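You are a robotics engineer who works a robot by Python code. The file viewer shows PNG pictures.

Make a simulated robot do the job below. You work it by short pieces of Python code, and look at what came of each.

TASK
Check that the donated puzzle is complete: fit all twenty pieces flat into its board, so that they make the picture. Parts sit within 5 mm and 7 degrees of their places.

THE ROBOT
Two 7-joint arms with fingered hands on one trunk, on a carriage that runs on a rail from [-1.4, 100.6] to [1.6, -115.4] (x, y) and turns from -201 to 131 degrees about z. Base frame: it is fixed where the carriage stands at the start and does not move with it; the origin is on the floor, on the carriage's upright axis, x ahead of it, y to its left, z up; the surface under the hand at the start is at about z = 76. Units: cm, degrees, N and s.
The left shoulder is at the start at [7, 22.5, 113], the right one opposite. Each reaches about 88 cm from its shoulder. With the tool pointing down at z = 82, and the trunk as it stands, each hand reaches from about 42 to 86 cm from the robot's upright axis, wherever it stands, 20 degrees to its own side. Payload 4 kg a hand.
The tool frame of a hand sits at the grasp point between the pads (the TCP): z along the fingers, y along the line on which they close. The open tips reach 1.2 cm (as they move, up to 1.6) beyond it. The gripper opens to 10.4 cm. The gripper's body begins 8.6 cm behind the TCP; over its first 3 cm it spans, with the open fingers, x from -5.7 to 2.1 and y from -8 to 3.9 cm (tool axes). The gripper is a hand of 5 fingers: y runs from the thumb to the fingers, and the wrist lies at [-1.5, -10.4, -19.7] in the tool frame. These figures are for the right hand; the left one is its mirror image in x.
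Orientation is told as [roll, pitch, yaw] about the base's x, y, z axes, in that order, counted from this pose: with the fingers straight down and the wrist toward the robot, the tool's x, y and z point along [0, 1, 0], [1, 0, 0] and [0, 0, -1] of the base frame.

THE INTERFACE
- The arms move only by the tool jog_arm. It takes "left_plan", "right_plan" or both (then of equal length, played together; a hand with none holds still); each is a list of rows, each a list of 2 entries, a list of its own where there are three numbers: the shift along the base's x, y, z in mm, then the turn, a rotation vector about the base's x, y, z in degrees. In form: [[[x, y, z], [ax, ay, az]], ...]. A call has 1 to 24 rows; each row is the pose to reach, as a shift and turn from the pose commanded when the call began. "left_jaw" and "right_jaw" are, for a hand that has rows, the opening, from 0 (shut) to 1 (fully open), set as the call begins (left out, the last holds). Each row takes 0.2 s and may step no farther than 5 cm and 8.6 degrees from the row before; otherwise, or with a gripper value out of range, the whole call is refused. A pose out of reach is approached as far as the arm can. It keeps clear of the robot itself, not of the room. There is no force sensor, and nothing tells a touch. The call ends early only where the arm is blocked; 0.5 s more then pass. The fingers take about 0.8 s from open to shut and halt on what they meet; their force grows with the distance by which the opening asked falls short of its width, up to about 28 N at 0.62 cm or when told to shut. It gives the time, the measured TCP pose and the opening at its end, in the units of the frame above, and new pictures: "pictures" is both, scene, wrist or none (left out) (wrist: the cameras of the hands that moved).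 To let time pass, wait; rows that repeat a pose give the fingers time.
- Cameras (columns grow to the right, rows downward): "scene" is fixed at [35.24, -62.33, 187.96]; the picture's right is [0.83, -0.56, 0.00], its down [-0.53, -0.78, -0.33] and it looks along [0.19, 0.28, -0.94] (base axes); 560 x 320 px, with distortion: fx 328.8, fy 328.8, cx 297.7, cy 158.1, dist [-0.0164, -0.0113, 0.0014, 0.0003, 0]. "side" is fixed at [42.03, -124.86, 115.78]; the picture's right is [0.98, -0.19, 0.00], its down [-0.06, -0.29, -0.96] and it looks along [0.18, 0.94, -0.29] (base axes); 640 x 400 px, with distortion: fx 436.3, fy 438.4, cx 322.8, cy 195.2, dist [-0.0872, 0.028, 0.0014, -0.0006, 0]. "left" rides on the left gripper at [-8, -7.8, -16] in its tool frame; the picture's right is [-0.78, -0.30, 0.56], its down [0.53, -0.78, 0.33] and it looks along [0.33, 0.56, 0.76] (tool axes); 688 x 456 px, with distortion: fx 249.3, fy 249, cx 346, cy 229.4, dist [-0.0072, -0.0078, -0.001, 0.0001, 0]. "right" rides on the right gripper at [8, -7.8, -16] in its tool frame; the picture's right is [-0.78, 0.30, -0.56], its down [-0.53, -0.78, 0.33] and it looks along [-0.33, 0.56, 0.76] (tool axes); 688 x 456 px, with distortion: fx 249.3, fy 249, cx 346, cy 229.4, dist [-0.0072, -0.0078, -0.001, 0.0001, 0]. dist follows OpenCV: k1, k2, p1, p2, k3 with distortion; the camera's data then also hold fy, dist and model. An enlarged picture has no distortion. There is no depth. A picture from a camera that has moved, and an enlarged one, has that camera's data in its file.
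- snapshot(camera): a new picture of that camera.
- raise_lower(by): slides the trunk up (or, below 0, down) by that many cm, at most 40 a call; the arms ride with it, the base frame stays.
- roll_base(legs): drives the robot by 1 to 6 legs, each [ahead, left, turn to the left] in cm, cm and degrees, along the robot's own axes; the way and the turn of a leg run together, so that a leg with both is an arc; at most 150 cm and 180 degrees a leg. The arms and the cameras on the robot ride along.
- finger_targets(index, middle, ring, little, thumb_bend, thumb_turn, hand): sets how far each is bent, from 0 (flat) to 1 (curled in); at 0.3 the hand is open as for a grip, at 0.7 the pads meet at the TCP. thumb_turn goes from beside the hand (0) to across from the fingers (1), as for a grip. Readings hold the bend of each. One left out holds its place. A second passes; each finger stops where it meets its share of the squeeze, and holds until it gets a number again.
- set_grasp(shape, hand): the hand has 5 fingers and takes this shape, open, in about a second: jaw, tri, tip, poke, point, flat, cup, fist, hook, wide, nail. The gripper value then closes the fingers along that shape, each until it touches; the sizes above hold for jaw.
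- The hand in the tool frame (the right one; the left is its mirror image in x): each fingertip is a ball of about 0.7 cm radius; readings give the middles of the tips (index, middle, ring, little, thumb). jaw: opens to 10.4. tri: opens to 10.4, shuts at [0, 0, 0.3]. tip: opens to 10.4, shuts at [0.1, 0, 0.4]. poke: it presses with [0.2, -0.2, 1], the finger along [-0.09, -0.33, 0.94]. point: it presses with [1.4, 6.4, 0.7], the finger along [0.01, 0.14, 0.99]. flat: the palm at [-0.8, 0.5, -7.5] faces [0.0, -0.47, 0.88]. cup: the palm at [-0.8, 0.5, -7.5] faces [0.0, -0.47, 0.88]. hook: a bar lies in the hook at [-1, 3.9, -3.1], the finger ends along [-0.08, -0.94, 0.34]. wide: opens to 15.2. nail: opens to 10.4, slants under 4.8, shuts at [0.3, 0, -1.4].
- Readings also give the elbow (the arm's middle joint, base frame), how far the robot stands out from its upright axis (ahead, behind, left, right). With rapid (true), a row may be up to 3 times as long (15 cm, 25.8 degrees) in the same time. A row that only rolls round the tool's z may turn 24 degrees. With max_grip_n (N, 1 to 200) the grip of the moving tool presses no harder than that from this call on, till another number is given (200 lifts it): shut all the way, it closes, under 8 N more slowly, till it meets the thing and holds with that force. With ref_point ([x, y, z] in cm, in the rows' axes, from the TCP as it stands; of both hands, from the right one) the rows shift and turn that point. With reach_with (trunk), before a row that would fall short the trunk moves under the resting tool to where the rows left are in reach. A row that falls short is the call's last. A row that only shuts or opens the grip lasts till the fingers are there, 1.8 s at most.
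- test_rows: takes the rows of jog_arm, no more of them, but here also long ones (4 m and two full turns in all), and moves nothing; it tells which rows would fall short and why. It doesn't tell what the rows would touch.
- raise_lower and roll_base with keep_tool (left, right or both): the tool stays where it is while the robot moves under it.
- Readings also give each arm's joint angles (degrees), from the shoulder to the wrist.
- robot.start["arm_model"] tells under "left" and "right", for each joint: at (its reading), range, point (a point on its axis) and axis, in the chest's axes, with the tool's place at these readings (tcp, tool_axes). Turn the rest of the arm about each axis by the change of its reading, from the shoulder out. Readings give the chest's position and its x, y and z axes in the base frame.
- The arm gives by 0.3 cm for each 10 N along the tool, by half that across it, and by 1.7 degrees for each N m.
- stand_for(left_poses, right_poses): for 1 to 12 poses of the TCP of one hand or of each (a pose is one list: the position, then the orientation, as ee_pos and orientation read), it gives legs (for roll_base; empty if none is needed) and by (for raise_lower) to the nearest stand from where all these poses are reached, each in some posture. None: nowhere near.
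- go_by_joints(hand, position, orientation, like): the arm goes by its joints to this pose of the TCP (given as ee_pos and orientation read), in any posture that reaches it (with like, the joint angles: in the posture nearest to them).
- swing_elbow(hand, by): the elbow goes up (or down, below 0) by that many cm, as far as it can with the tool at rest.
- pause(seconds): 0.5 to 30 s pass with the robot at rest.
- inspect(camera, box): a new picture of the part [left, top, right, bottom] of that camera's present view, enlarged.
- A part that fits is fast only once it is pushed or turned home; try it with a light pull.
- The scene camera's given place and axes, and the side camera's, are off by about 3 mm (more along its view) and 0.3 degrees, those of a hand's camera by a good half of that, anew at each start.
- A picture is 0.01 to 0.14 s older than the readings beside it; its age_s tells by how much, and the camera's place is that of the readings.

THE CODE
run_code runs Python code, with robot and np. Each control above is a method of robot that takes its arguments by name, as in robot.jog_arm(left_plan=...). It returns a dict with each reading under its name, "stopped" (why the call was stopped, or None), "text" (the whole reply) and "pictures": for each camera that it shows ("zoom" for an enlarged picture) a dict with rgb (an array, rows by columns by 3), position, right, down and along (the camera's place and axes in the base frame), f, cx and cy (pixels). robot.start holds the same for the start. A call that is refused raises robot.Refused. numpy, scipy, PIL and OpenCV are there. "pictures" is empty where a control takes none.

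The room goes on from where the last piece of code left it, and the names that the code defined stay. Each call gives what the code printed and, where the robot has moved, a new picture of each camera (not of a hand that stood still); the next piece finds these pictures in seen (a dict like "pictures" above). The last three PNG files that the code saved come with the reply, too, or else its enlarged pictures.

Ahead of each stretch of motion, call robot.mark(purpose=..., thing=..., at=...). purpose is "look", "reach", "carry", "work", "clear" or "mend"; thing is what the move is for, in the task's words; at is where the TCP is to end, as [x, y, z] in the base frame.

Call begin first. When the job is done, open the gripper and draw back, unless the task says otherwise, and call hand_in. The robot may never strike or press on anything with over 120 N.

Request:
begin()

```text
The code runs in /workdir/runs/start0.
time_s: 0.0
left_ee_pos: [62.06, -7.1, 116.72]
left_orientation: [0.1, 0.1, 0.0]
left_gripper_width: 10.33
left_shape: jaw
left_bend: [0.3, 0.3, 0.3, 0.3, 0.3, 0.97]
left_fingertips: [[-0.57, 5.78, 0.27], [1.12, 5.84, 0.35], [2.83, 6.0, -0.03], [4.3, 5.72, -1.86], [0.0, -5.92, 0.17]]
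left_joint angles: [90.5, -10.7, -39.9, 65.1, 27.7, -112.2, 44.6]
left_elbow: [40.34, 14.98, 114.75]
right_ee_pos: [32.72, -41.05, 102.73]
right_orientation: [0.0, 0.0, -0.1]
right_gripper_width: 10.38
right_shape: jaw
right_bend: [0.3, 0.3, 0.3, 0.3, 0.3, 0.97]
right_fingertips: [[0.54, 5.78, 0.33], [-1.04, 5.93, 0.39], [-2.84, 5.96, 0.0], [-4.32, 5.72, -1.95], [0.04, -5.88, 0.2]]
right_joint angles: [-16.8, 61.3, 61.2, 139.0, 81.9, -104.9, 23.5]
right_elbow: [3.62, -53.19, 98.52]
trunk travel left (down, up): [-62.5, 31.5]
robot x, y, heading: [0.38, 0.13, 0.1]
stands out: [69.7, 22.8, 122.8, 137.6]
chest position: [0.05, -0.04, 112.92]
chest axes: [[1.0, 0.0, 0.0], [0.0, 1.0, 0.0], [0.0, 0.0, 1.0]]
at 0 s; pictures: scene, right, left, side
```

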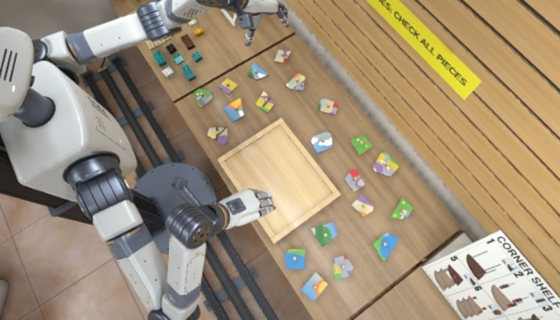

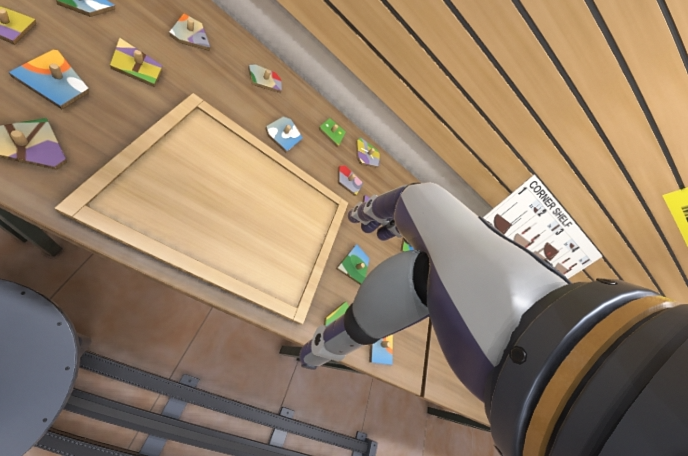

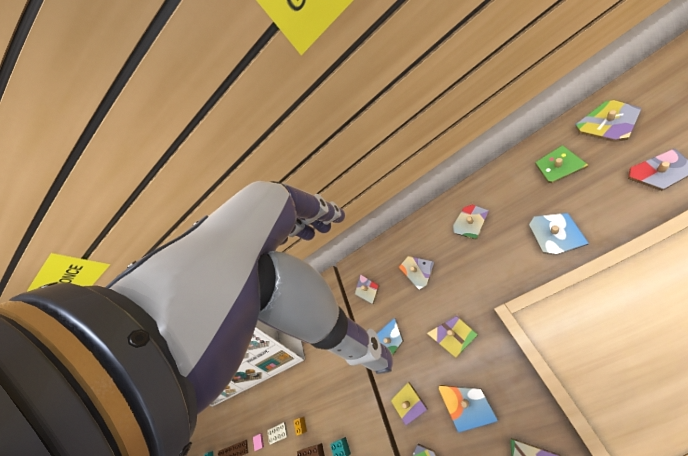

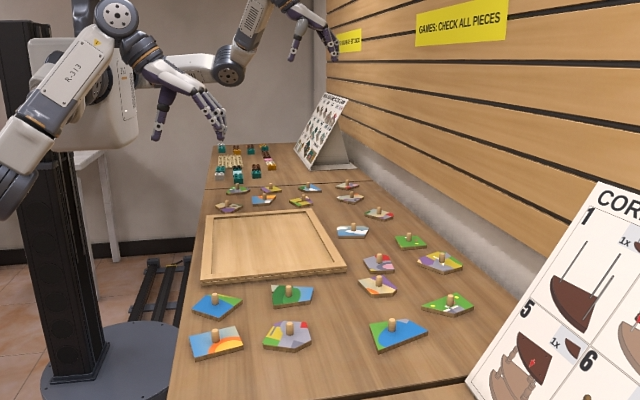

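```python
import pprint, os
print(os.getcwd())
print(robot.start.keys())
for k,v in robot.start['pictures'].items():
    print(k,{a:(b if a!='rgb' else b.shape) for a,b in v.items()})
pprint.pprint(robot.start['arm_model'])
r=robot.inspect(camera='scene',box=[180,30,440,310])
print(r['text'])
z=r['pictures']['zoom']
print({a:(b if a!='rgb' else b.shape) for a,b in z.items()})
```

```text
/workdir/runs/start0
dict_keys(['stopped', 'text', 'time_s', 'left_ee_pos', 'left_orientation', 'left_gripper_width', 'left_shape', 'left_bend', 'left_fingertips', 'left_joint angles', 'left_elbow', 'right_ee_pos', 'right_orientation', 'right_gripper_width', 'right_shape', 'right_bend', 'right_fingertips', 'right_joint angles', 'right_elbow', 'trunk travel left (down, up)', 'robot x, y, heading', 'stands out', 'chest position', 'chest axes', 'pictures', 'arm_model'])
scene {'position': array([ 35.24, -62.33, 187.96]), 'right': array([ 0.8279, -0.5609,  0.    ]), 'down': array([-0.5289, -0.7807, -0.3328]), 'along': array([ 0.1866,  0.2755, -0.943 ]), 'f': 328.8, 'cx': 297.7, 'cy': 158.1, 'fy': 328.8, 'dist': array([-0.0164, -0.0113,  0.0014,  0.0003,  0.    ]), 'model': 'radial', 'age_s': 0.101, 'rgb': (320, 560, 3)}
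right {'position': array([ 24.84, -33.11, 118.86]), 'right': array([ 0.2975, -0.7753,  0.557 ]), 'down': array([-0.7758, -0.5364, -0.3321]), 'along': array([ 0.5563, -0.3334, -0.7612]), 'f': 249.3, 'cx': 346.0, 'cy': 229.4, 'fy': 249.0, 'dist': array([-0.0072, -0.0078, -0.001 ,  0.0001,  0.    ]), 'model': 'radial', 'age_s': 0.085, 'rgb': (456, 688, 3)}
left {'position': array([ 54.43, -15.13, 132.89]), 'right': array([-0.2972, -0.7756, -0.5568]), 'down': array([-0.7766,  0.5356, -0.3316]), 'along': array([ 0.5554,  0.3338, -0.7615]), 'f': 249.3, 'cx': 346.0, 'cy': 229.4, 'fy': 249.0, 'dist': array([-0.0072, -0.0078, -0.001 ,  0.0001,  0.    ]), 'model': 'radial', 'age_s': 0.1, 'rgb': (456, 688, 3)}
side {'position': array([  42.03, -124.86,  115.78]), 'right': array([ 0.9815, -0.1917,  0.    ]), 'down': array([-0.0562, -0.288 , -0.956 ]), 'along': array([ 0.1832,  0.9382, -0.2935]), 'f': 436.3, 'cx': 322.8, 'cy': 195.2, 'fy': 438.4, 'dist': array([-0.0872,  0.028 ,  0.0014, -0.0006,  0.    ]), 'model': 'radial', 'age_s': 0.088, 'rgb': (400, 640, 3)}
{'left': {'at': [90.47, -10.68, -39.91, 65.13, 27.73, -112.18, 44.57],
          'axis': [[0.0, -1.0, 0.0],
                   [-0.0082, 0.0, 1.0],
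                   [-0.9827, 0.1853, -0.0081],
                   [-0.1369, -0.7538, -0.6427],
                   [-0.2997, 0.6499, -0.6984],
                   [-0.5605, -0.7124, -0.4223],
                   [-0.6017, 0.0, 0.7987]],
          'point': [[7.0, 15.5, 0.0],
                    [7.0, 22.5, 0.0],
                    [17.02, 20.61, 0.08],
                    [40.16, 14.94, 1.81],
                    [45.12, 8.48, 8.33],
                    [51.64, -5.66, 23.53],
                    [54.95, -5.66, 19.13]],
          'range': [[-66.0, 170.0],
                    [-23.0, 147.0],
                    [-147.0, 147.0],
                    [2.0, 144.0],
                    [-164.0, 164.0],
                    [-115.0, 115.0],
                    [-172.0, 172.0]],
          'slides': [False, False, False, False, False, False, False],
          'tcp': [62.08, -7.16, 3.8],
          'tool_axes': [[0.0, 1.0, 0.0],
                        [1.0, 0.0, -0.0001],
                        [-0.0001, 0.0, -1.0]]},
 'right': {'at': [-16.77, 61.32, 61.24, 138.99, 81.91, -104.93, 23.54],
           'axis': [[0.0, -1.0, 0.0],
                    [-0.9575, 0.0, 0.2884],
                    [-0.1384, -0.8773, -0.4595],
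                    [-0.7176, -0.2309, 0.6571],
                    [0.5524, 0.3859, 0.7389],
                    [0.319, -0.9168, 0.2403],
                    [0.6018, 0.0, -0.7987]],
           'point': [[7.0, -15.5, 0.0],
                     [7.0, -22.5, 0.0],
                     [5.59, -31.45, -4.69],
                     [3.66, -53.17, -14.43],
                     [10.16, -51.01, -6.56],
                     [22.18, -42.61, 9.51],
                     [25.49, -42.61, 5.12]],
           'range': [[-66.0, 170.0],
                     [-23.0, 147.0],
                     [-147.0, 147.0],
                     [2.0, 144.0],
                     [-164.0, 164.0],
                     [-115.0, 115.0],
                     [-172.0, 172.0]],
           'slides': [False, False, False, False, False, False, False],
           'tcp': [32.62, -41.11, -10.21],
           'tool_axes': [[0.0, 1.0, 0.0], [1.0, 0.0, 0.0], [0.0, 0.0, -1.0]]}}
1.13 times; it has an f, cx and cy of its own
{'position': array([ 35.24, -62.33, 187.96]), 'right': array([ 0.8279, -0.5609,  0.    ]), 'down': array([-0.5289, -0.7807, -0.3328]), 'along': array([ 0.1866,  0.2755, -0.943 ]), 'f': 370.9, 'cx': 265.9, 'cy': 145.7, 'age_s': 0.101, 'rgb': (318, 560, 3)}
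at 0 s; pictures: 002_zoom.png
```

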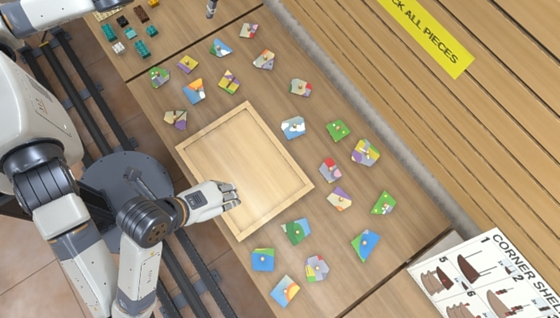

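```python
import cv2, pickle
from PIL import Image
def save(name,img): Image.fromarray(np.ascontiguousarray(img)).save(name)
def proj(cam,P):
    P=np.asarray(P,float); d=P-cam['position']
    x=d@cam['right']; y=d@cam['down']; zz=d@cam['along']
    x=x/zz; y=y/zz
    if 'dist' in cam and cam['dist'] is not None:
        k1,k2,p1,p2,k3=cam['dist']; r2=x*x+y*y
        c=1+k1*r2+k2*r2*r2+k3*r2**3
        x,y=x*c+2*p1*x*y+p2*(r2+2*x*x), y*c+p1*(r2+2*y*y)+2*p2*x*y
    return np.stack([cam['f']*x+cam['cx'],cam.get('fy',cam['f'])*y+cam['cy']],-1)
def ray(cam,uv):
    uv=np.asarray(uv,float)
    x=(uv[...,0]-cam['cx'])/cam['f']; y=(uv[...,1]-cam['cy'])/cam.get('fy',cam['f'])
    if 'dist' in cam and cam['dist'] is not None:
        k1,k2,p1,p2,k3=cam['dist']; x0,y0=x.copy(),y.copy()
        for _ in range(15):
            r2=x*x+y*y; c=1+k1*r2+k2*r2*r2+k3*r2**3
            x,y=(x0-2*p1*x*y-p2*(r2+2*x*x))/c,(y0-p1*(r2+2*y*y)-2*p2*x*y)/c
    return x[...,None]*cam['right']+y[...,None]*cam['down']+cam['along']
def unproj(cam,uv,z):
    d=ray(cam,uv); t=(z-cam['position'][2])/d[...,2]
    return cam['position']+d*t[...,None]
def zoom_at(camname,cam,P,w=93,h=53):
    u,v=proj(cam,P)
    H,W=cam['rgb'].shape[:2]
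    u=min(max(u,w/2),W-w/2); v=min(max(v,h/2),H-h/2)
    return robot.inspect(camera=camname,box=[int(round(u-w/2)),int(round(v-h/2)),int(round(u-w/2))+w,int(round(v-h/2))+h])['pictures']['zoom']
def ortho(cams,x0,x1,y0,y1,z,res=0.05):
    # picture: up = +x, left = +y
    xs=np.arange(x1,x0,-res); ys=np.arange(y1,y0,-res)
    X,Y=np.meshgrid(xs,ys,indexing='ij'); P=np.stack([X,Y,np.full_like(X,z)],-1)
    acc=np.zeros(X.shape+(3,),np.float32); best=np.zeros(X.shape,np.float32)
    for c in cams:
        uv=proj(c,P).astype(np.float32); H,W=c['rgb'].shape[:2]
        w=np.minimum(np.minimum(uv[...,0],W-1-uv[...,0]),np.minimum(uv[...,1],H-1-uv[...,1]))
        w[((P-c['position'])@c['along'])<=0]=-1
        m=w>best
        if not m.any(): continue
        im=cv2.remap(c['rgb'],uv[...,0],uv[...,1],cv2.INTER_CUBIC)
        acc[m]=im[m]; best[m]=w[m]
    return acc.astype(np.uint8)
S0=robot.start['pictures']
tiles=[]
import time; t=time.time()
for v in range(35,300,44):
    for u in range(185,430,80):
        tiles.append(robot.inspect(camera='scene',box=[u,v,u+93,min(v+53,320)])['pictures']['zoom'])
print(time.time()-t,len(tiles),tiles[0]['rgb'].shape,tiles[0]['f'])
top=ortho(tiles,25,85,-85,15,76.8,0.06)
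save('top.png',top); print(top.shape)
```

```text
9.961139678955078 28 (318, 560, 3) 1945.6
(1000, 1667, 3)
at 0 s; pictures: top.png
```

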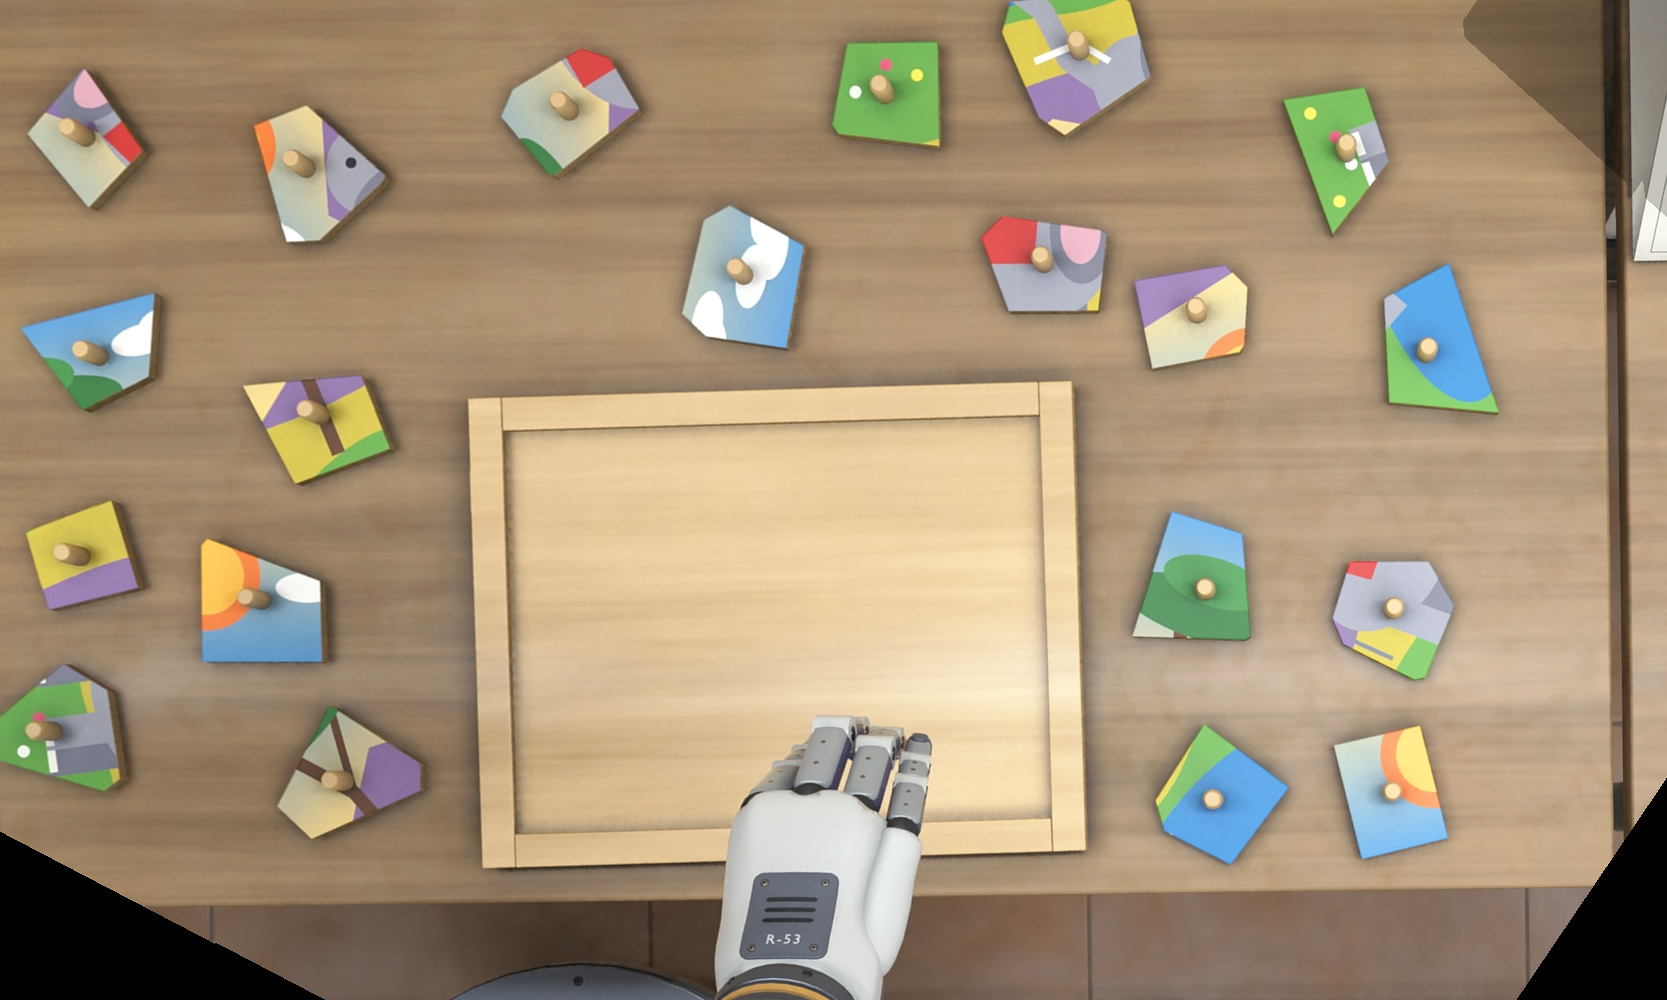

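```python
for v in range(20,110,44):
    for u in range(225,330,80):
        tiles.append(robot.inspect(camera='scene',box=[u,v,u+93,min(v+53,320)])['pictures']['zoom'])
top=ortho(tiles,25,91,-85,21,76.8,0.06)
save('top.png',top)
a=robot.inspect(camera='side',box=[180,280,320,368])['pictures']['zoom']
save('side1.png',cv2.resize(a['rgb'],None,fx=2,fy=2,interpolation=cv2.INTER_CUBIC))
b=robot.inspect(camera='side',box=[190,190,360,296])['pictures']['zoom']
save('side2.png',cv2.resize(b['rgb'],None,fx=2,fy=2,interpolation=cv2.INTER_CUBIC))
print(a['rgb'].shape,a['f'],b['f'])
```

```text
(397, 640, 3) 1907.9 1623.8
at 0 s; pictures: top.png, side1.png, side2.png
```

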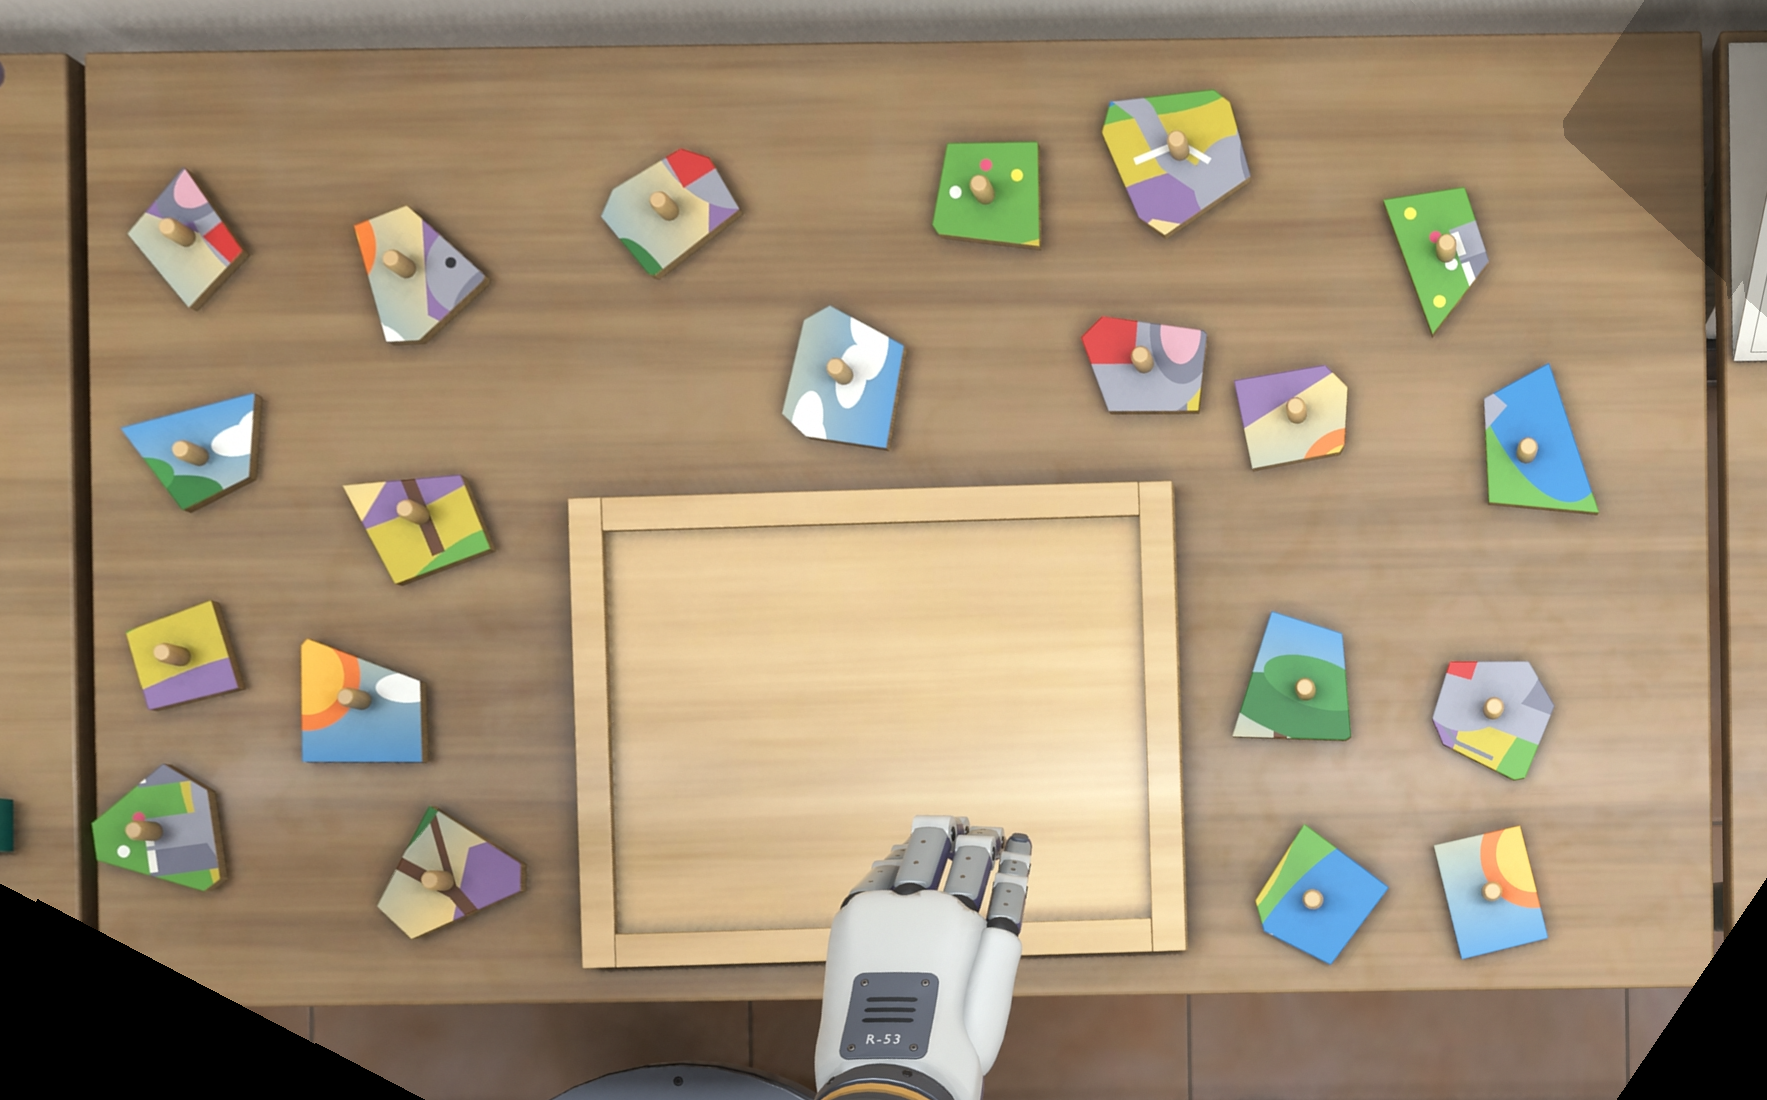

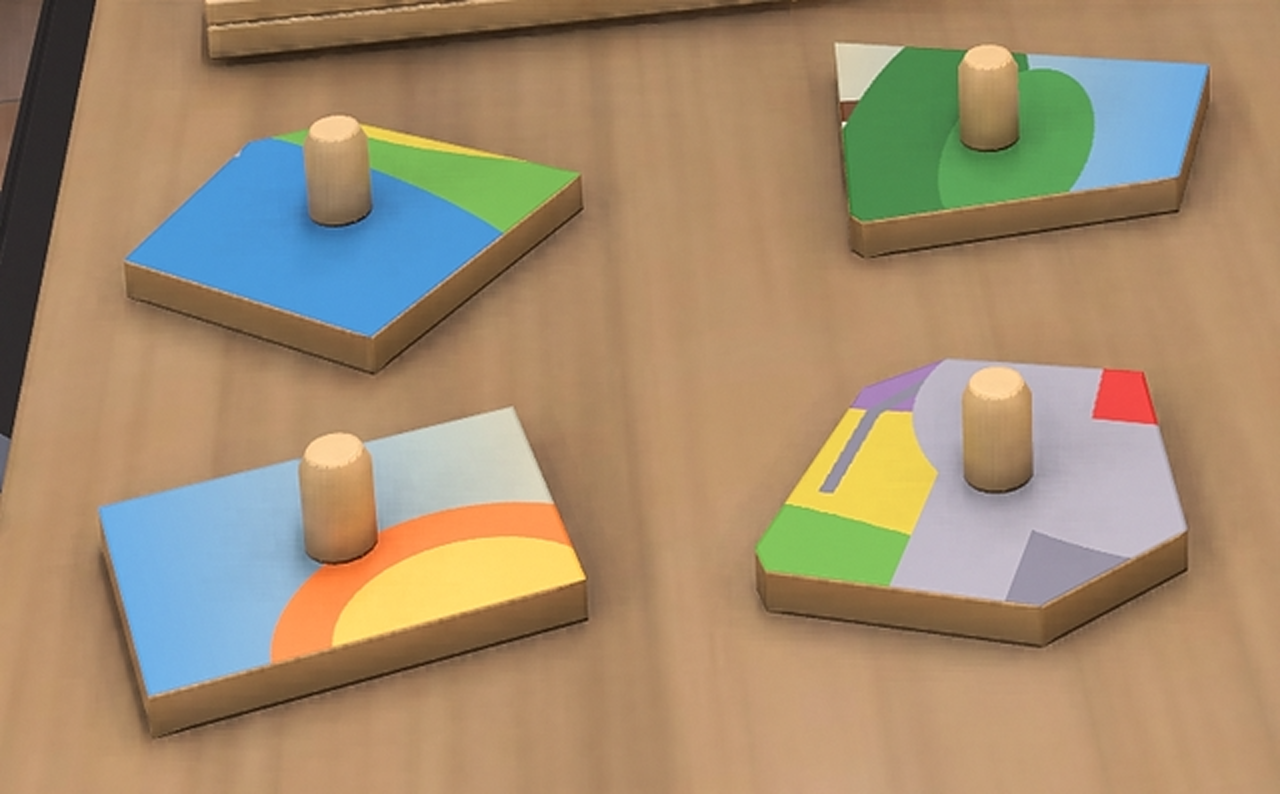

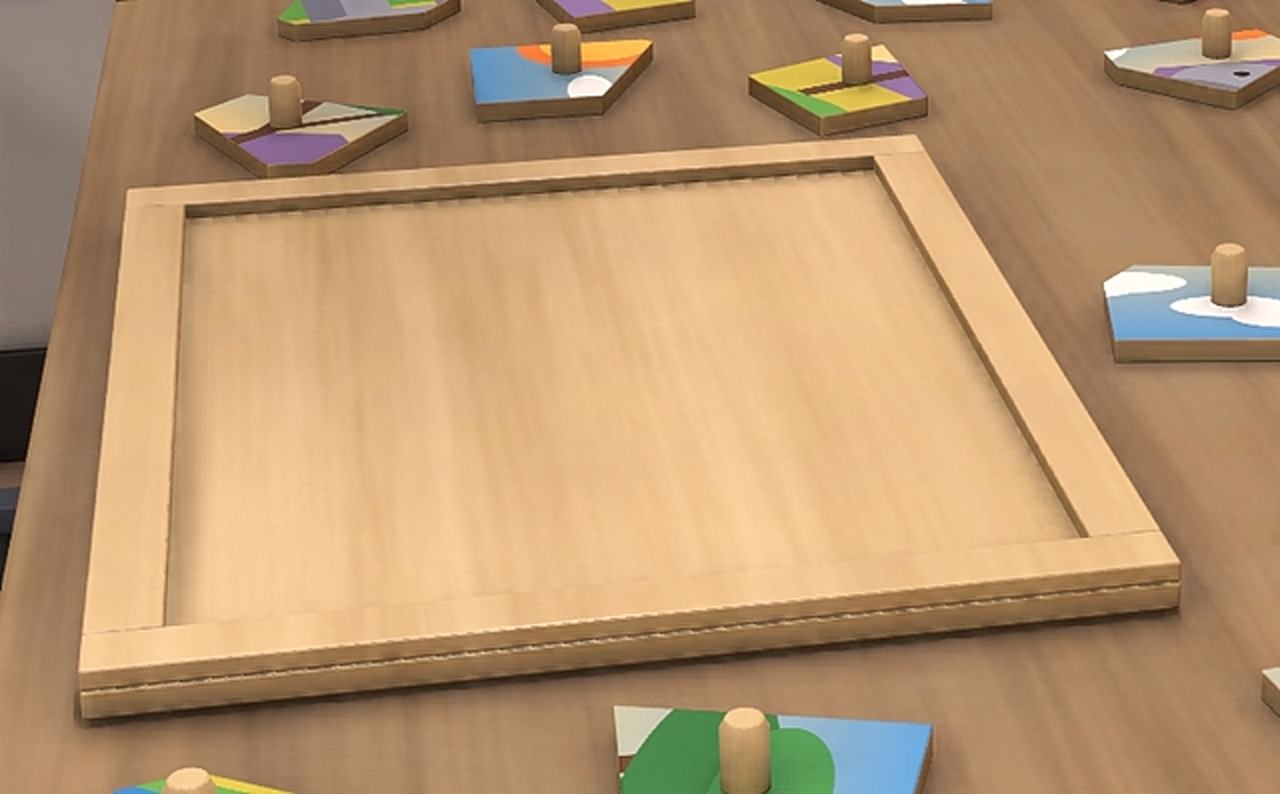

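```python
def px2w(u,v): return np.array([91-0.06*v,21-0.06*u])
rough={
1:[(185,169),(242,250),(189,306),(128,234)],
2:[(407,206),(484,277),(416,341),(387,341),(355,226)],
3:[(683,149),(711,157),(738,208),(655,276),(601,216),(614,190)],
4:[(948,143),(1038,142),(1040,245),(939,233),(933,225)],
5:[(1109,102),(1215,90),(1229,99),(1249,176),(1164,234),(1139,219),(1102,131)],
6:[(1384,200),(1465,188),(1488,260),(1433,333)],
7:[(830,306),(904,345),(886,448),(805,436),(783,413),(804,320)],
8:[(1102,316),(1206,330),(1199,410),(1109,410),(1082,337)],
9:[(1235,380),(1328,365),(1347,386),(1344,451),(1252,467)],
10:[(1549,363),(1598,512),(1489,501),(1485,396)],
11:[(122,429),(254,393),(249,476),(184,509)],
12:[(343,486),(461,475),(489,548),(396,583)],
13:[(211,600),(238,686),(149,708),(126,633)],
14:[(307,639),(420,680),(422,761),(303,761),(302,645)],
15:[(164,765),(208,790),(220,880),(204,890),(97,859),(92,824)],
16:[(431,807),(520,864),(521,889),(411,938),(378,905)],
17:[(1272,612),(1342,633),(1351,735),(1347,740),(1233,736)],
18:[(1450,661),(1529,661),(1553,706),(1524,777),(1515,779),(1444,744),(1433,719)],
19:[(1304,825),(1388,887),(1331,964),(1264,931),(1256,901)],
20:[(1520,826),(1547,937),(1462,958),(1434,845)]}
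cen={k:np.mean([px2w(*p) for p in v],0) for k,v in rough.items()}
Z0={k:zoom_at('scene',S0['scene'],[*cen[k],76.8]) for k in cen}
from PIL import ImageDraw
def sheet(ims,nc):
    h,w=ims[0].shape[:2]; nr=(len(ims)+nc-1)//nc
    o=np.zeros((nr*h,nc*w,3),np.uint8)
    for i,m in enumerate(ims): o[i//nc*h:i//nc*h+h,i%nc*w:i%nc*w+w]=m[:h,:w]
    return o
ims=[]
for k in cen:
    c=cen[k]; m=ortho([Z0[k]],c[0]-6,c[0]+6,c[1]-6,c[1]+6,76.8,0.025)[:480,:480].copy()
    cv2.putText(m,str(k),(5,30),0,1,(255,255,255),2); ims.append(m)
save('p1.png',sheet(ims[:8],4)); save('p2.png',sheet(ims[8:16],4)); save('p3.png',sheet(ims[16:],4))
```

```text
at 0 s; pictures: p1.png, p2.png, p3.png
```

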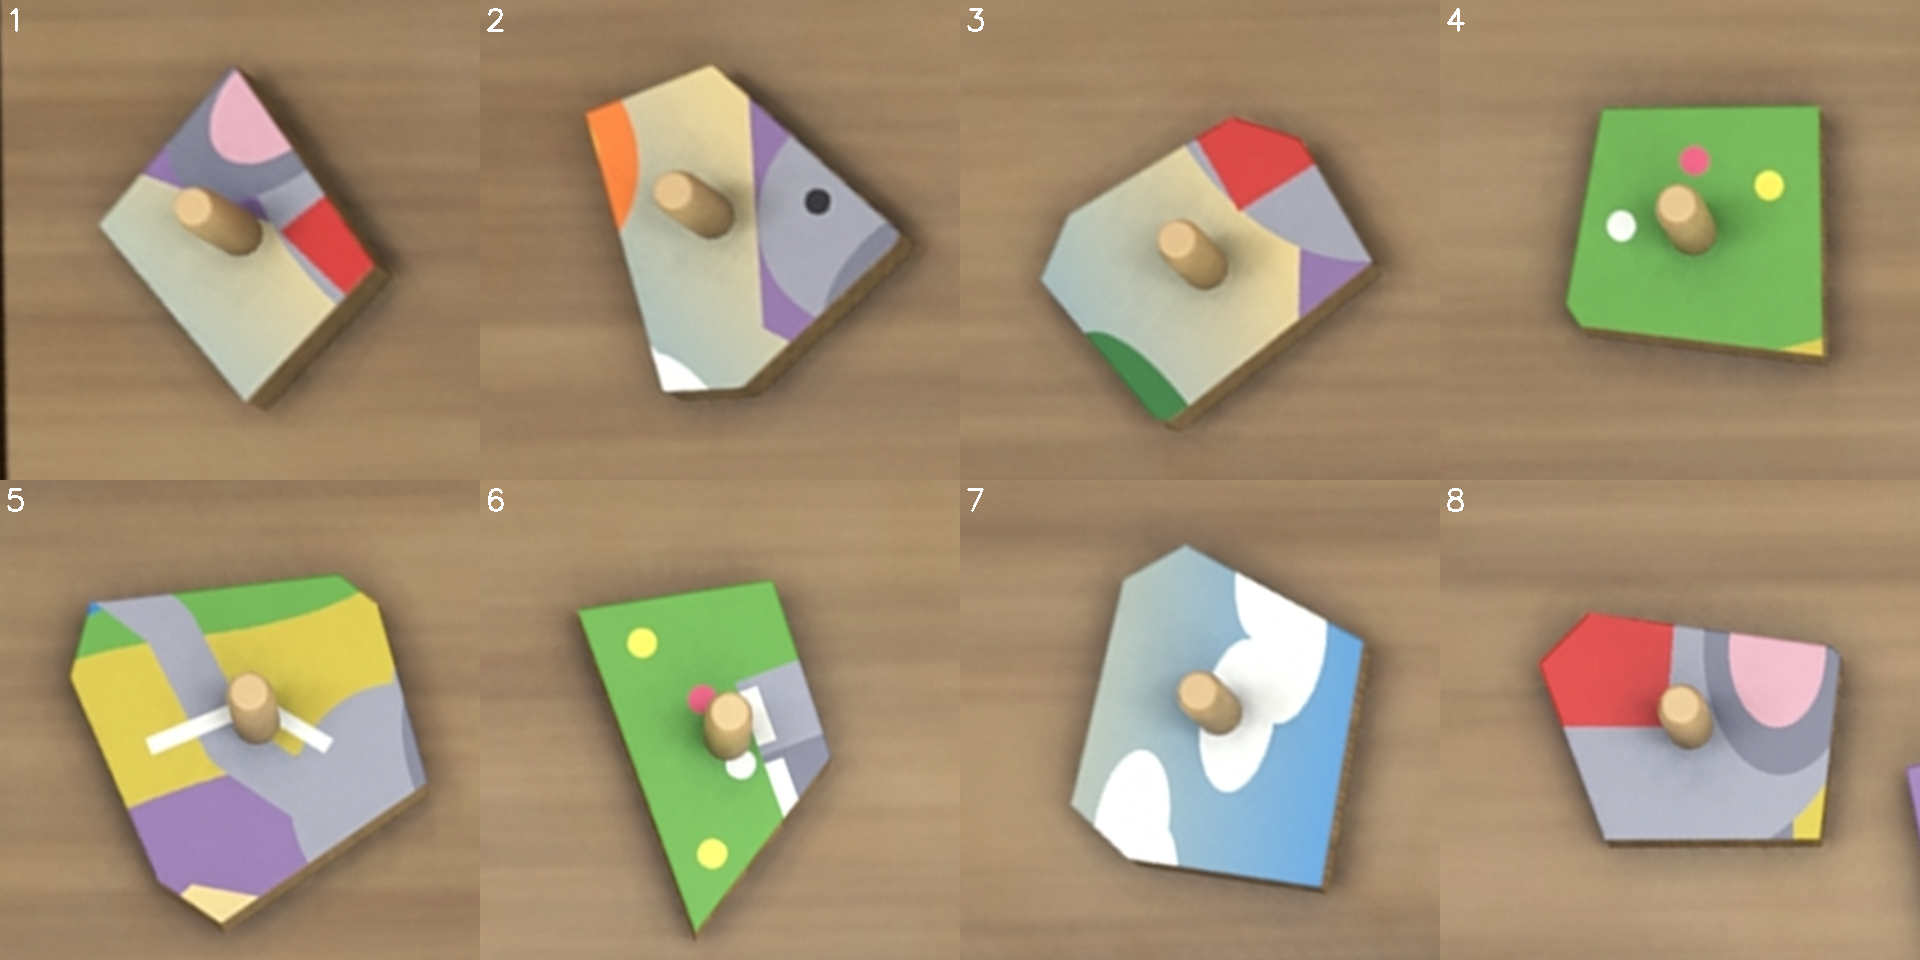

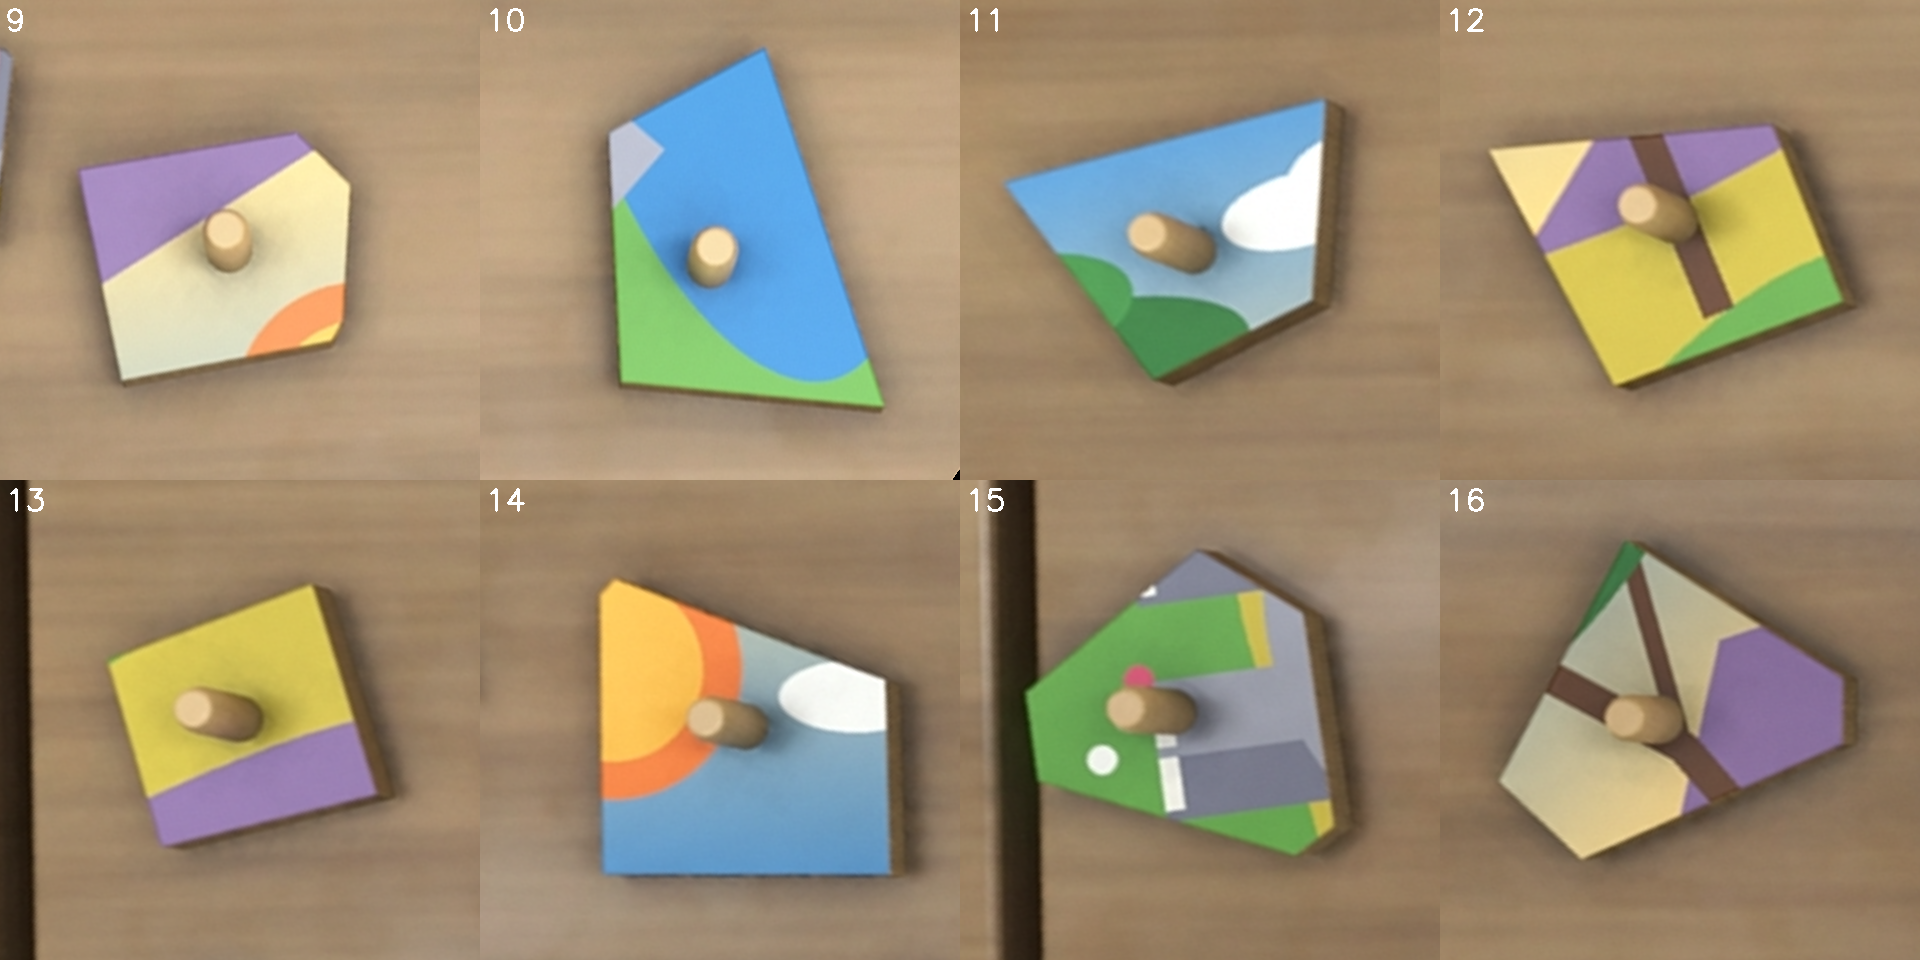

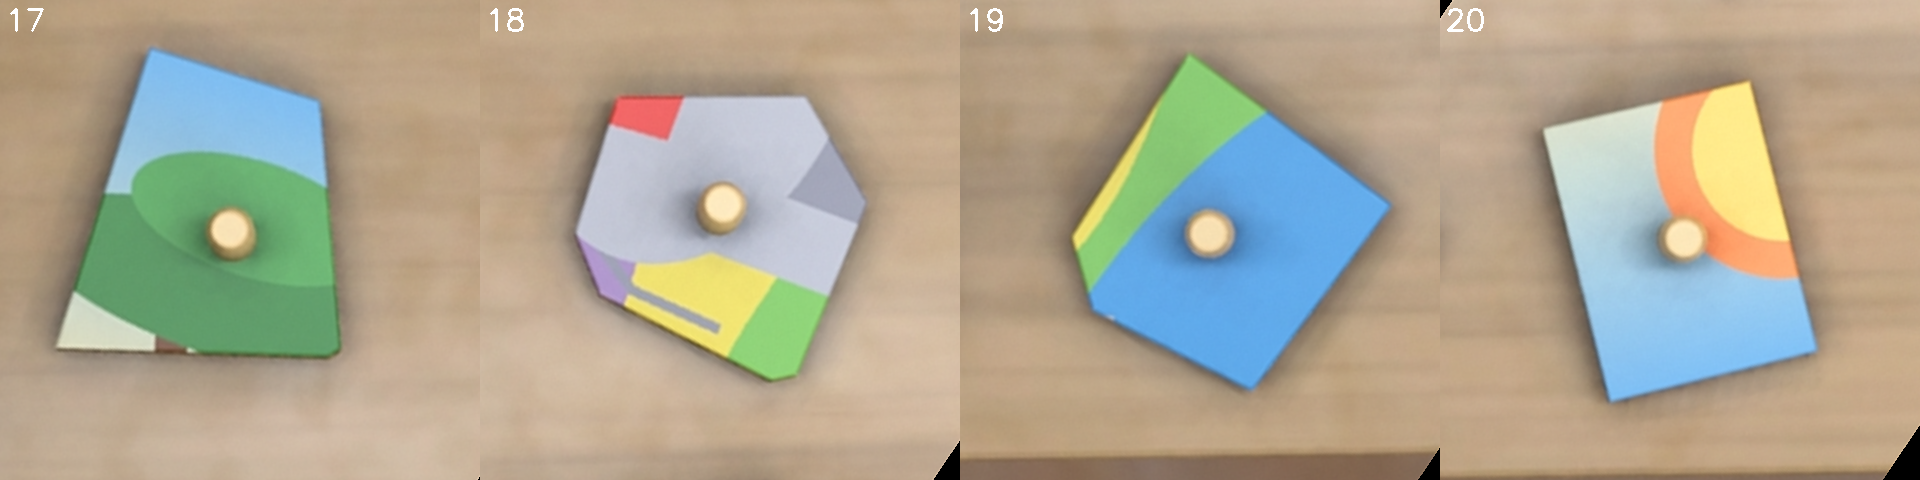

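```python
V={1:[(234,68),(374,268),(246,402),(100,224)],
2:[(711,65),(899,234),(745,387),(665,391),(586,114)],
3:[(1235,117),(1300,138),(1370,262),(1166,422),(1042,279),(1069,215)],
4:[(1603,109),(1819,107),(1823,356),(1582,326),(1567,304)],
5:[(90,604),(339,575),(377,603),(425,784),(221,923),(159,881),(71,677)],
6:[(579,611),(772,582),(829,756),(695,932)],
7:[(1186,545),(1363,641),(1323,887),(1129,858),(1071,803),(1124,580)],
8:[(1590,613),(1831,646),(1838,655),(1820,839),(1605,839),(1541,663)],
9:[(80,171),(297,133),(350,185),(342,322),(331,341),(123,380)],
10:[(765,48),(883,405),(621,381),(610,133)],
11:[(1005,184),(1325,99),(1313,300),(1155,378)],
12:[(1490,150),(1773,125),(1842,300),(1616,385)],
13:[(313,585),(377,794),(163,846),(108,662)],
14:[(615,579),(885,680),(890,874),(603,874),(600,594)],
15:[(1198,551),(1303,613),(1334,824),(1296,854),(1038,779),(1026,692)],
16:[(1628,542),(1842,679),(1844,743),(1582,859),(1500,781)],
17:[(151,48),(319,101),(340,348),(331,356),(56,348)],
18:[(619,97),(806,97),(865,202),(797,374),(771,379),(601,294),(577,235)],
19:[(1189,54),(1391,206),(1253,390),(1094,310),(1073,238)],
20:[(1749,81),(1816,350),(1611,402),(1544,129)]}
KT={1:(192,207),2:(674,190),3:(1178,239),4:(1676,203),5:(251,692),6:(730,711),7:(1198,691),8:(1681,703),9:(226,228),10:(715,245),11:(1146,232),12:(1637,204),13:(193,708),14:(706,717),15:(1125,708),16:(1625,718),17:(229,228),18:(723,203),19:(1209,233),20:(1683,239)}
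def s2w(k,p): return np.array([cen[k][0]+6-0.025*(p[1]%480),cen[k][1]+6-0.025*(p[0]%480)])
from scipy.ndimage import map_coordinates, gaussian_filter1d
def sample(cam,P):
    uv=proj(cam,P); im=cam['rgb'].astype(np.float32)
    return np.stack([map_coordinates(im[...,c],[uv[...,1],uv[...,0]],order=1,mode='nearest') for c in range(3)],-1)
def edge_pts(cam,a,b,z,w=0.12,n=None,m=0.15):
    a=np.asarray(a,float);b=np.asarray(b,float)
    L=np.linalg.norm(b-a); t=(b-a)/L; nn=np.array([-t[1],t[0]])
    m=min(m,L*0.25)
    s=np.linspace(m,L-m,n or max(4,int(L/0.1))); o=np.linspace(-w,w,41)
    P=a+s[:,None,None]*t+o[None,:,None]*nn
    c=sample(cam,np.concatenate([P,np.full(P.shape[:2]+(1,),z)],-1))
    c=gaussian_filter1d(c,1.0,axis=0)
    g=np.linalg.norm(gaussian_filter1d(c,max(1.5,0.025/(o[1]-o[0])),axis=1,order=1,mode='nearest'),axis=-1)
    i=g.argmax(1); gm=g.max(1)
    wgt=np.clip(g-0.7*gm[:,None],0,None)*(np.abs(np.arange(41)[None]-i[:,None])<10)
    off=(wgt*o).sum(1)/np.maximum(wgt.sum(1),1e-9)
    return s,off,gm,t,nn
def fit_edge(cam,a,b,z,w=0.12,m=0.15):
    s,off,gm,t,nn=edge_pts(cam,a,b,z,w,m=m)
    L=np.linalg.norm(np.asarray(b)-a)
    wt=np.ones_like(s)
    for it in range(8):
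        if L>1.2: A=np.stack([np.ones_like(s),s],1)
        else: A=np.stack([np.ones_like(s),0*s],1)
        co=np.linalg.lstsq(A*wt[:,None],off*wt,rcond=None)[0]
        r=off-A@co; wt=1/np.sqrt(1+(r/0.012)**2)
    return a+nn*co[0], b+nn*(co[0]+co[1]*L), np.median(np.abs(r))
def isect(l1,l2):
    a,b=l1[:2];c,d=l2[:2]
    t=np.linalg.solve(np.stack([b-a,c-d],1),c-a); return a+t[0]*(b-a)
def refine(cam,poly,z,w=0.12):
    n=len(poly); ls=[fit_edge(cam,poly[i],poly[(i+1)%n],z,w) for i in range(n)]
    return np.array([isect(ls[i-1],ls[i]) for i in range(n)]),[l[2] for l in ls]
def area_c(p):
    x,y=p[:,0],p[:,1]; x1,y1=np.roll(x,-1),np.roll(y,-1); c=x*y1-x1*y; A=c.sum()/2
    return A,np.array([((x+x1)*c).sum(),((y+y1)*c).sum()])/(6*A)
P0={}
for k in V:
    p=np.array([s2w(k,q) for q in V[k]]); q,res=refine(Z0[k],p,76.8); q,res=refine(Z0[k],q,76.8,0.1)
    P0[k]=q
    e=np.roll(q,-1,0)-q; L=np.linalg.norm(e,axis=1); an=np.degrees(np.arctan2(e[:,1],e[:,0])); ia=180-((np.roll(an,1)-an)%360)
    print(k,'A %.1f'%area_c(q)[0],'L',L.round(2),'ang',ia.round(1),'mv %.2f'%np.abs(q-p).max(),'res %.3f'%max(res))
print(sum(area_c(P0[k])[0] for k in P0))
```

```text
1 A -28.9 L [6.11 4.7  5.76 5.22] ang [ 75.8 101.2  83.3  99.7] mv 0.06 res 0.010
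2 A -37.9 L [6.45 5.55 1.97 7.21 3.39] ang [116.9  84.8 139.9 102.7  95.7] mv 0.12 res 0.006
3 A -36.2 L [1.85 3.47 6.65 4.75 1.76 4.81] ang [127.6 141.8  97.5  92.  116.8 144.3] mv 0.11 res 0.007
4 A -34.5 L [5.41 6.24 6.08 0.65 4.96] ang [101.4  90.   82.1 131.3 135.2] mv 0.03 res 0.003
5 A -52.6 L [6.21 1.21 4.63 6.22 1.88 5.56 1.92] ang [112.1 137.1 142.  108.8 111.5 147.6 140.8] mv 0.04 res 0.004
6 A -31.2 L [4.91 4.64 5.53 8.54] ang [ 78.7  99.6 123.9  57.8] mv 0.04 res 0.004
7 A -44.7 L [5.05 6.25 4.87 1.97 5.76 1.78] ang [122.4 108.3  91.5 144.6 120.5 132.5] mv 0.06 res 0.007
8 A -34.0 L [6.04 0.36 4.53 5.36 4.67 1.8 ] ang [126.8 135.9 135.7  96.8 109.8 115. ] mv 0.08 res 0.009
9 A -32.0 L [5.49 1.85 3.44 0.55 5.33 5.34] ang [ 88.2 127.6 129.5 153.2 130.8  90.7] mv 0.04 res 0.009
10 A -40.9 L [9.44 6.58 6.21 4.45] ang [ 79.8  66.2  98.4 115.7] mv 0.04 res 0.003
11 A -33.5 L [8.32 5.03 4.48 6.18] ang [ 67.7  71.5 120.8 100. ] mv 0.08 res 0.005
12 A -36.2 L [7.13 4.72 6.08 6.69] ang [ 66.6 107.2  88.4  97.9] mv 0.04 res 0.010
13 A -28.3 L [5.49 5.52 4.85 5.46] ang [86.7 86.6 92.8 93.9] mv 0.04 res 0.006
14 A -43.8 L [7.21 4.83 7.18 6.97 0.54] ang [114.4 112.1  88.4  90.7 134.3] mv 0.02 res 0.004
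15 A -38.4 L [3.03 5.39 1.2  6.74 2.18 5.61] ang [109.7 129.1 119.3 126.2 114.1 121.6] mv 0.03 res 0.007
16 A -38.4 L [6.48 1.63 7.14 2.84 6.83] ang [ 84.9 122.1 114.4 112.7 105.9] mv 0.09 res 0.006
17 A -40.2 L [4.44 6.29 0.3  6.83 7.82] ang [ 90.  111.7 127.4 135.4  75.5] mv 0.12 res 0.019
18 A -37.0 L [4.7  3.12 4.59 0.65 4.72 1.7  3.46] ang [108.5 118.3 128.  123.5 142.5 138.7 140.4] mv 0.10 res 0.007
19 A -37.1 L [6.3  5.77 4.42 1.94 5.4 ] ang [ 85.8  90.  100.2 133.1 131. ] mv 0.05 res 0.006
20 A -37.1 L [6.93 5.33 7.03 5.3 ] ang [91.3 89.7 90.  89. ] mv 0.04 res 0.002
-742.9514276681226
at 0 s; pictures: none, as the robot has not moved
```

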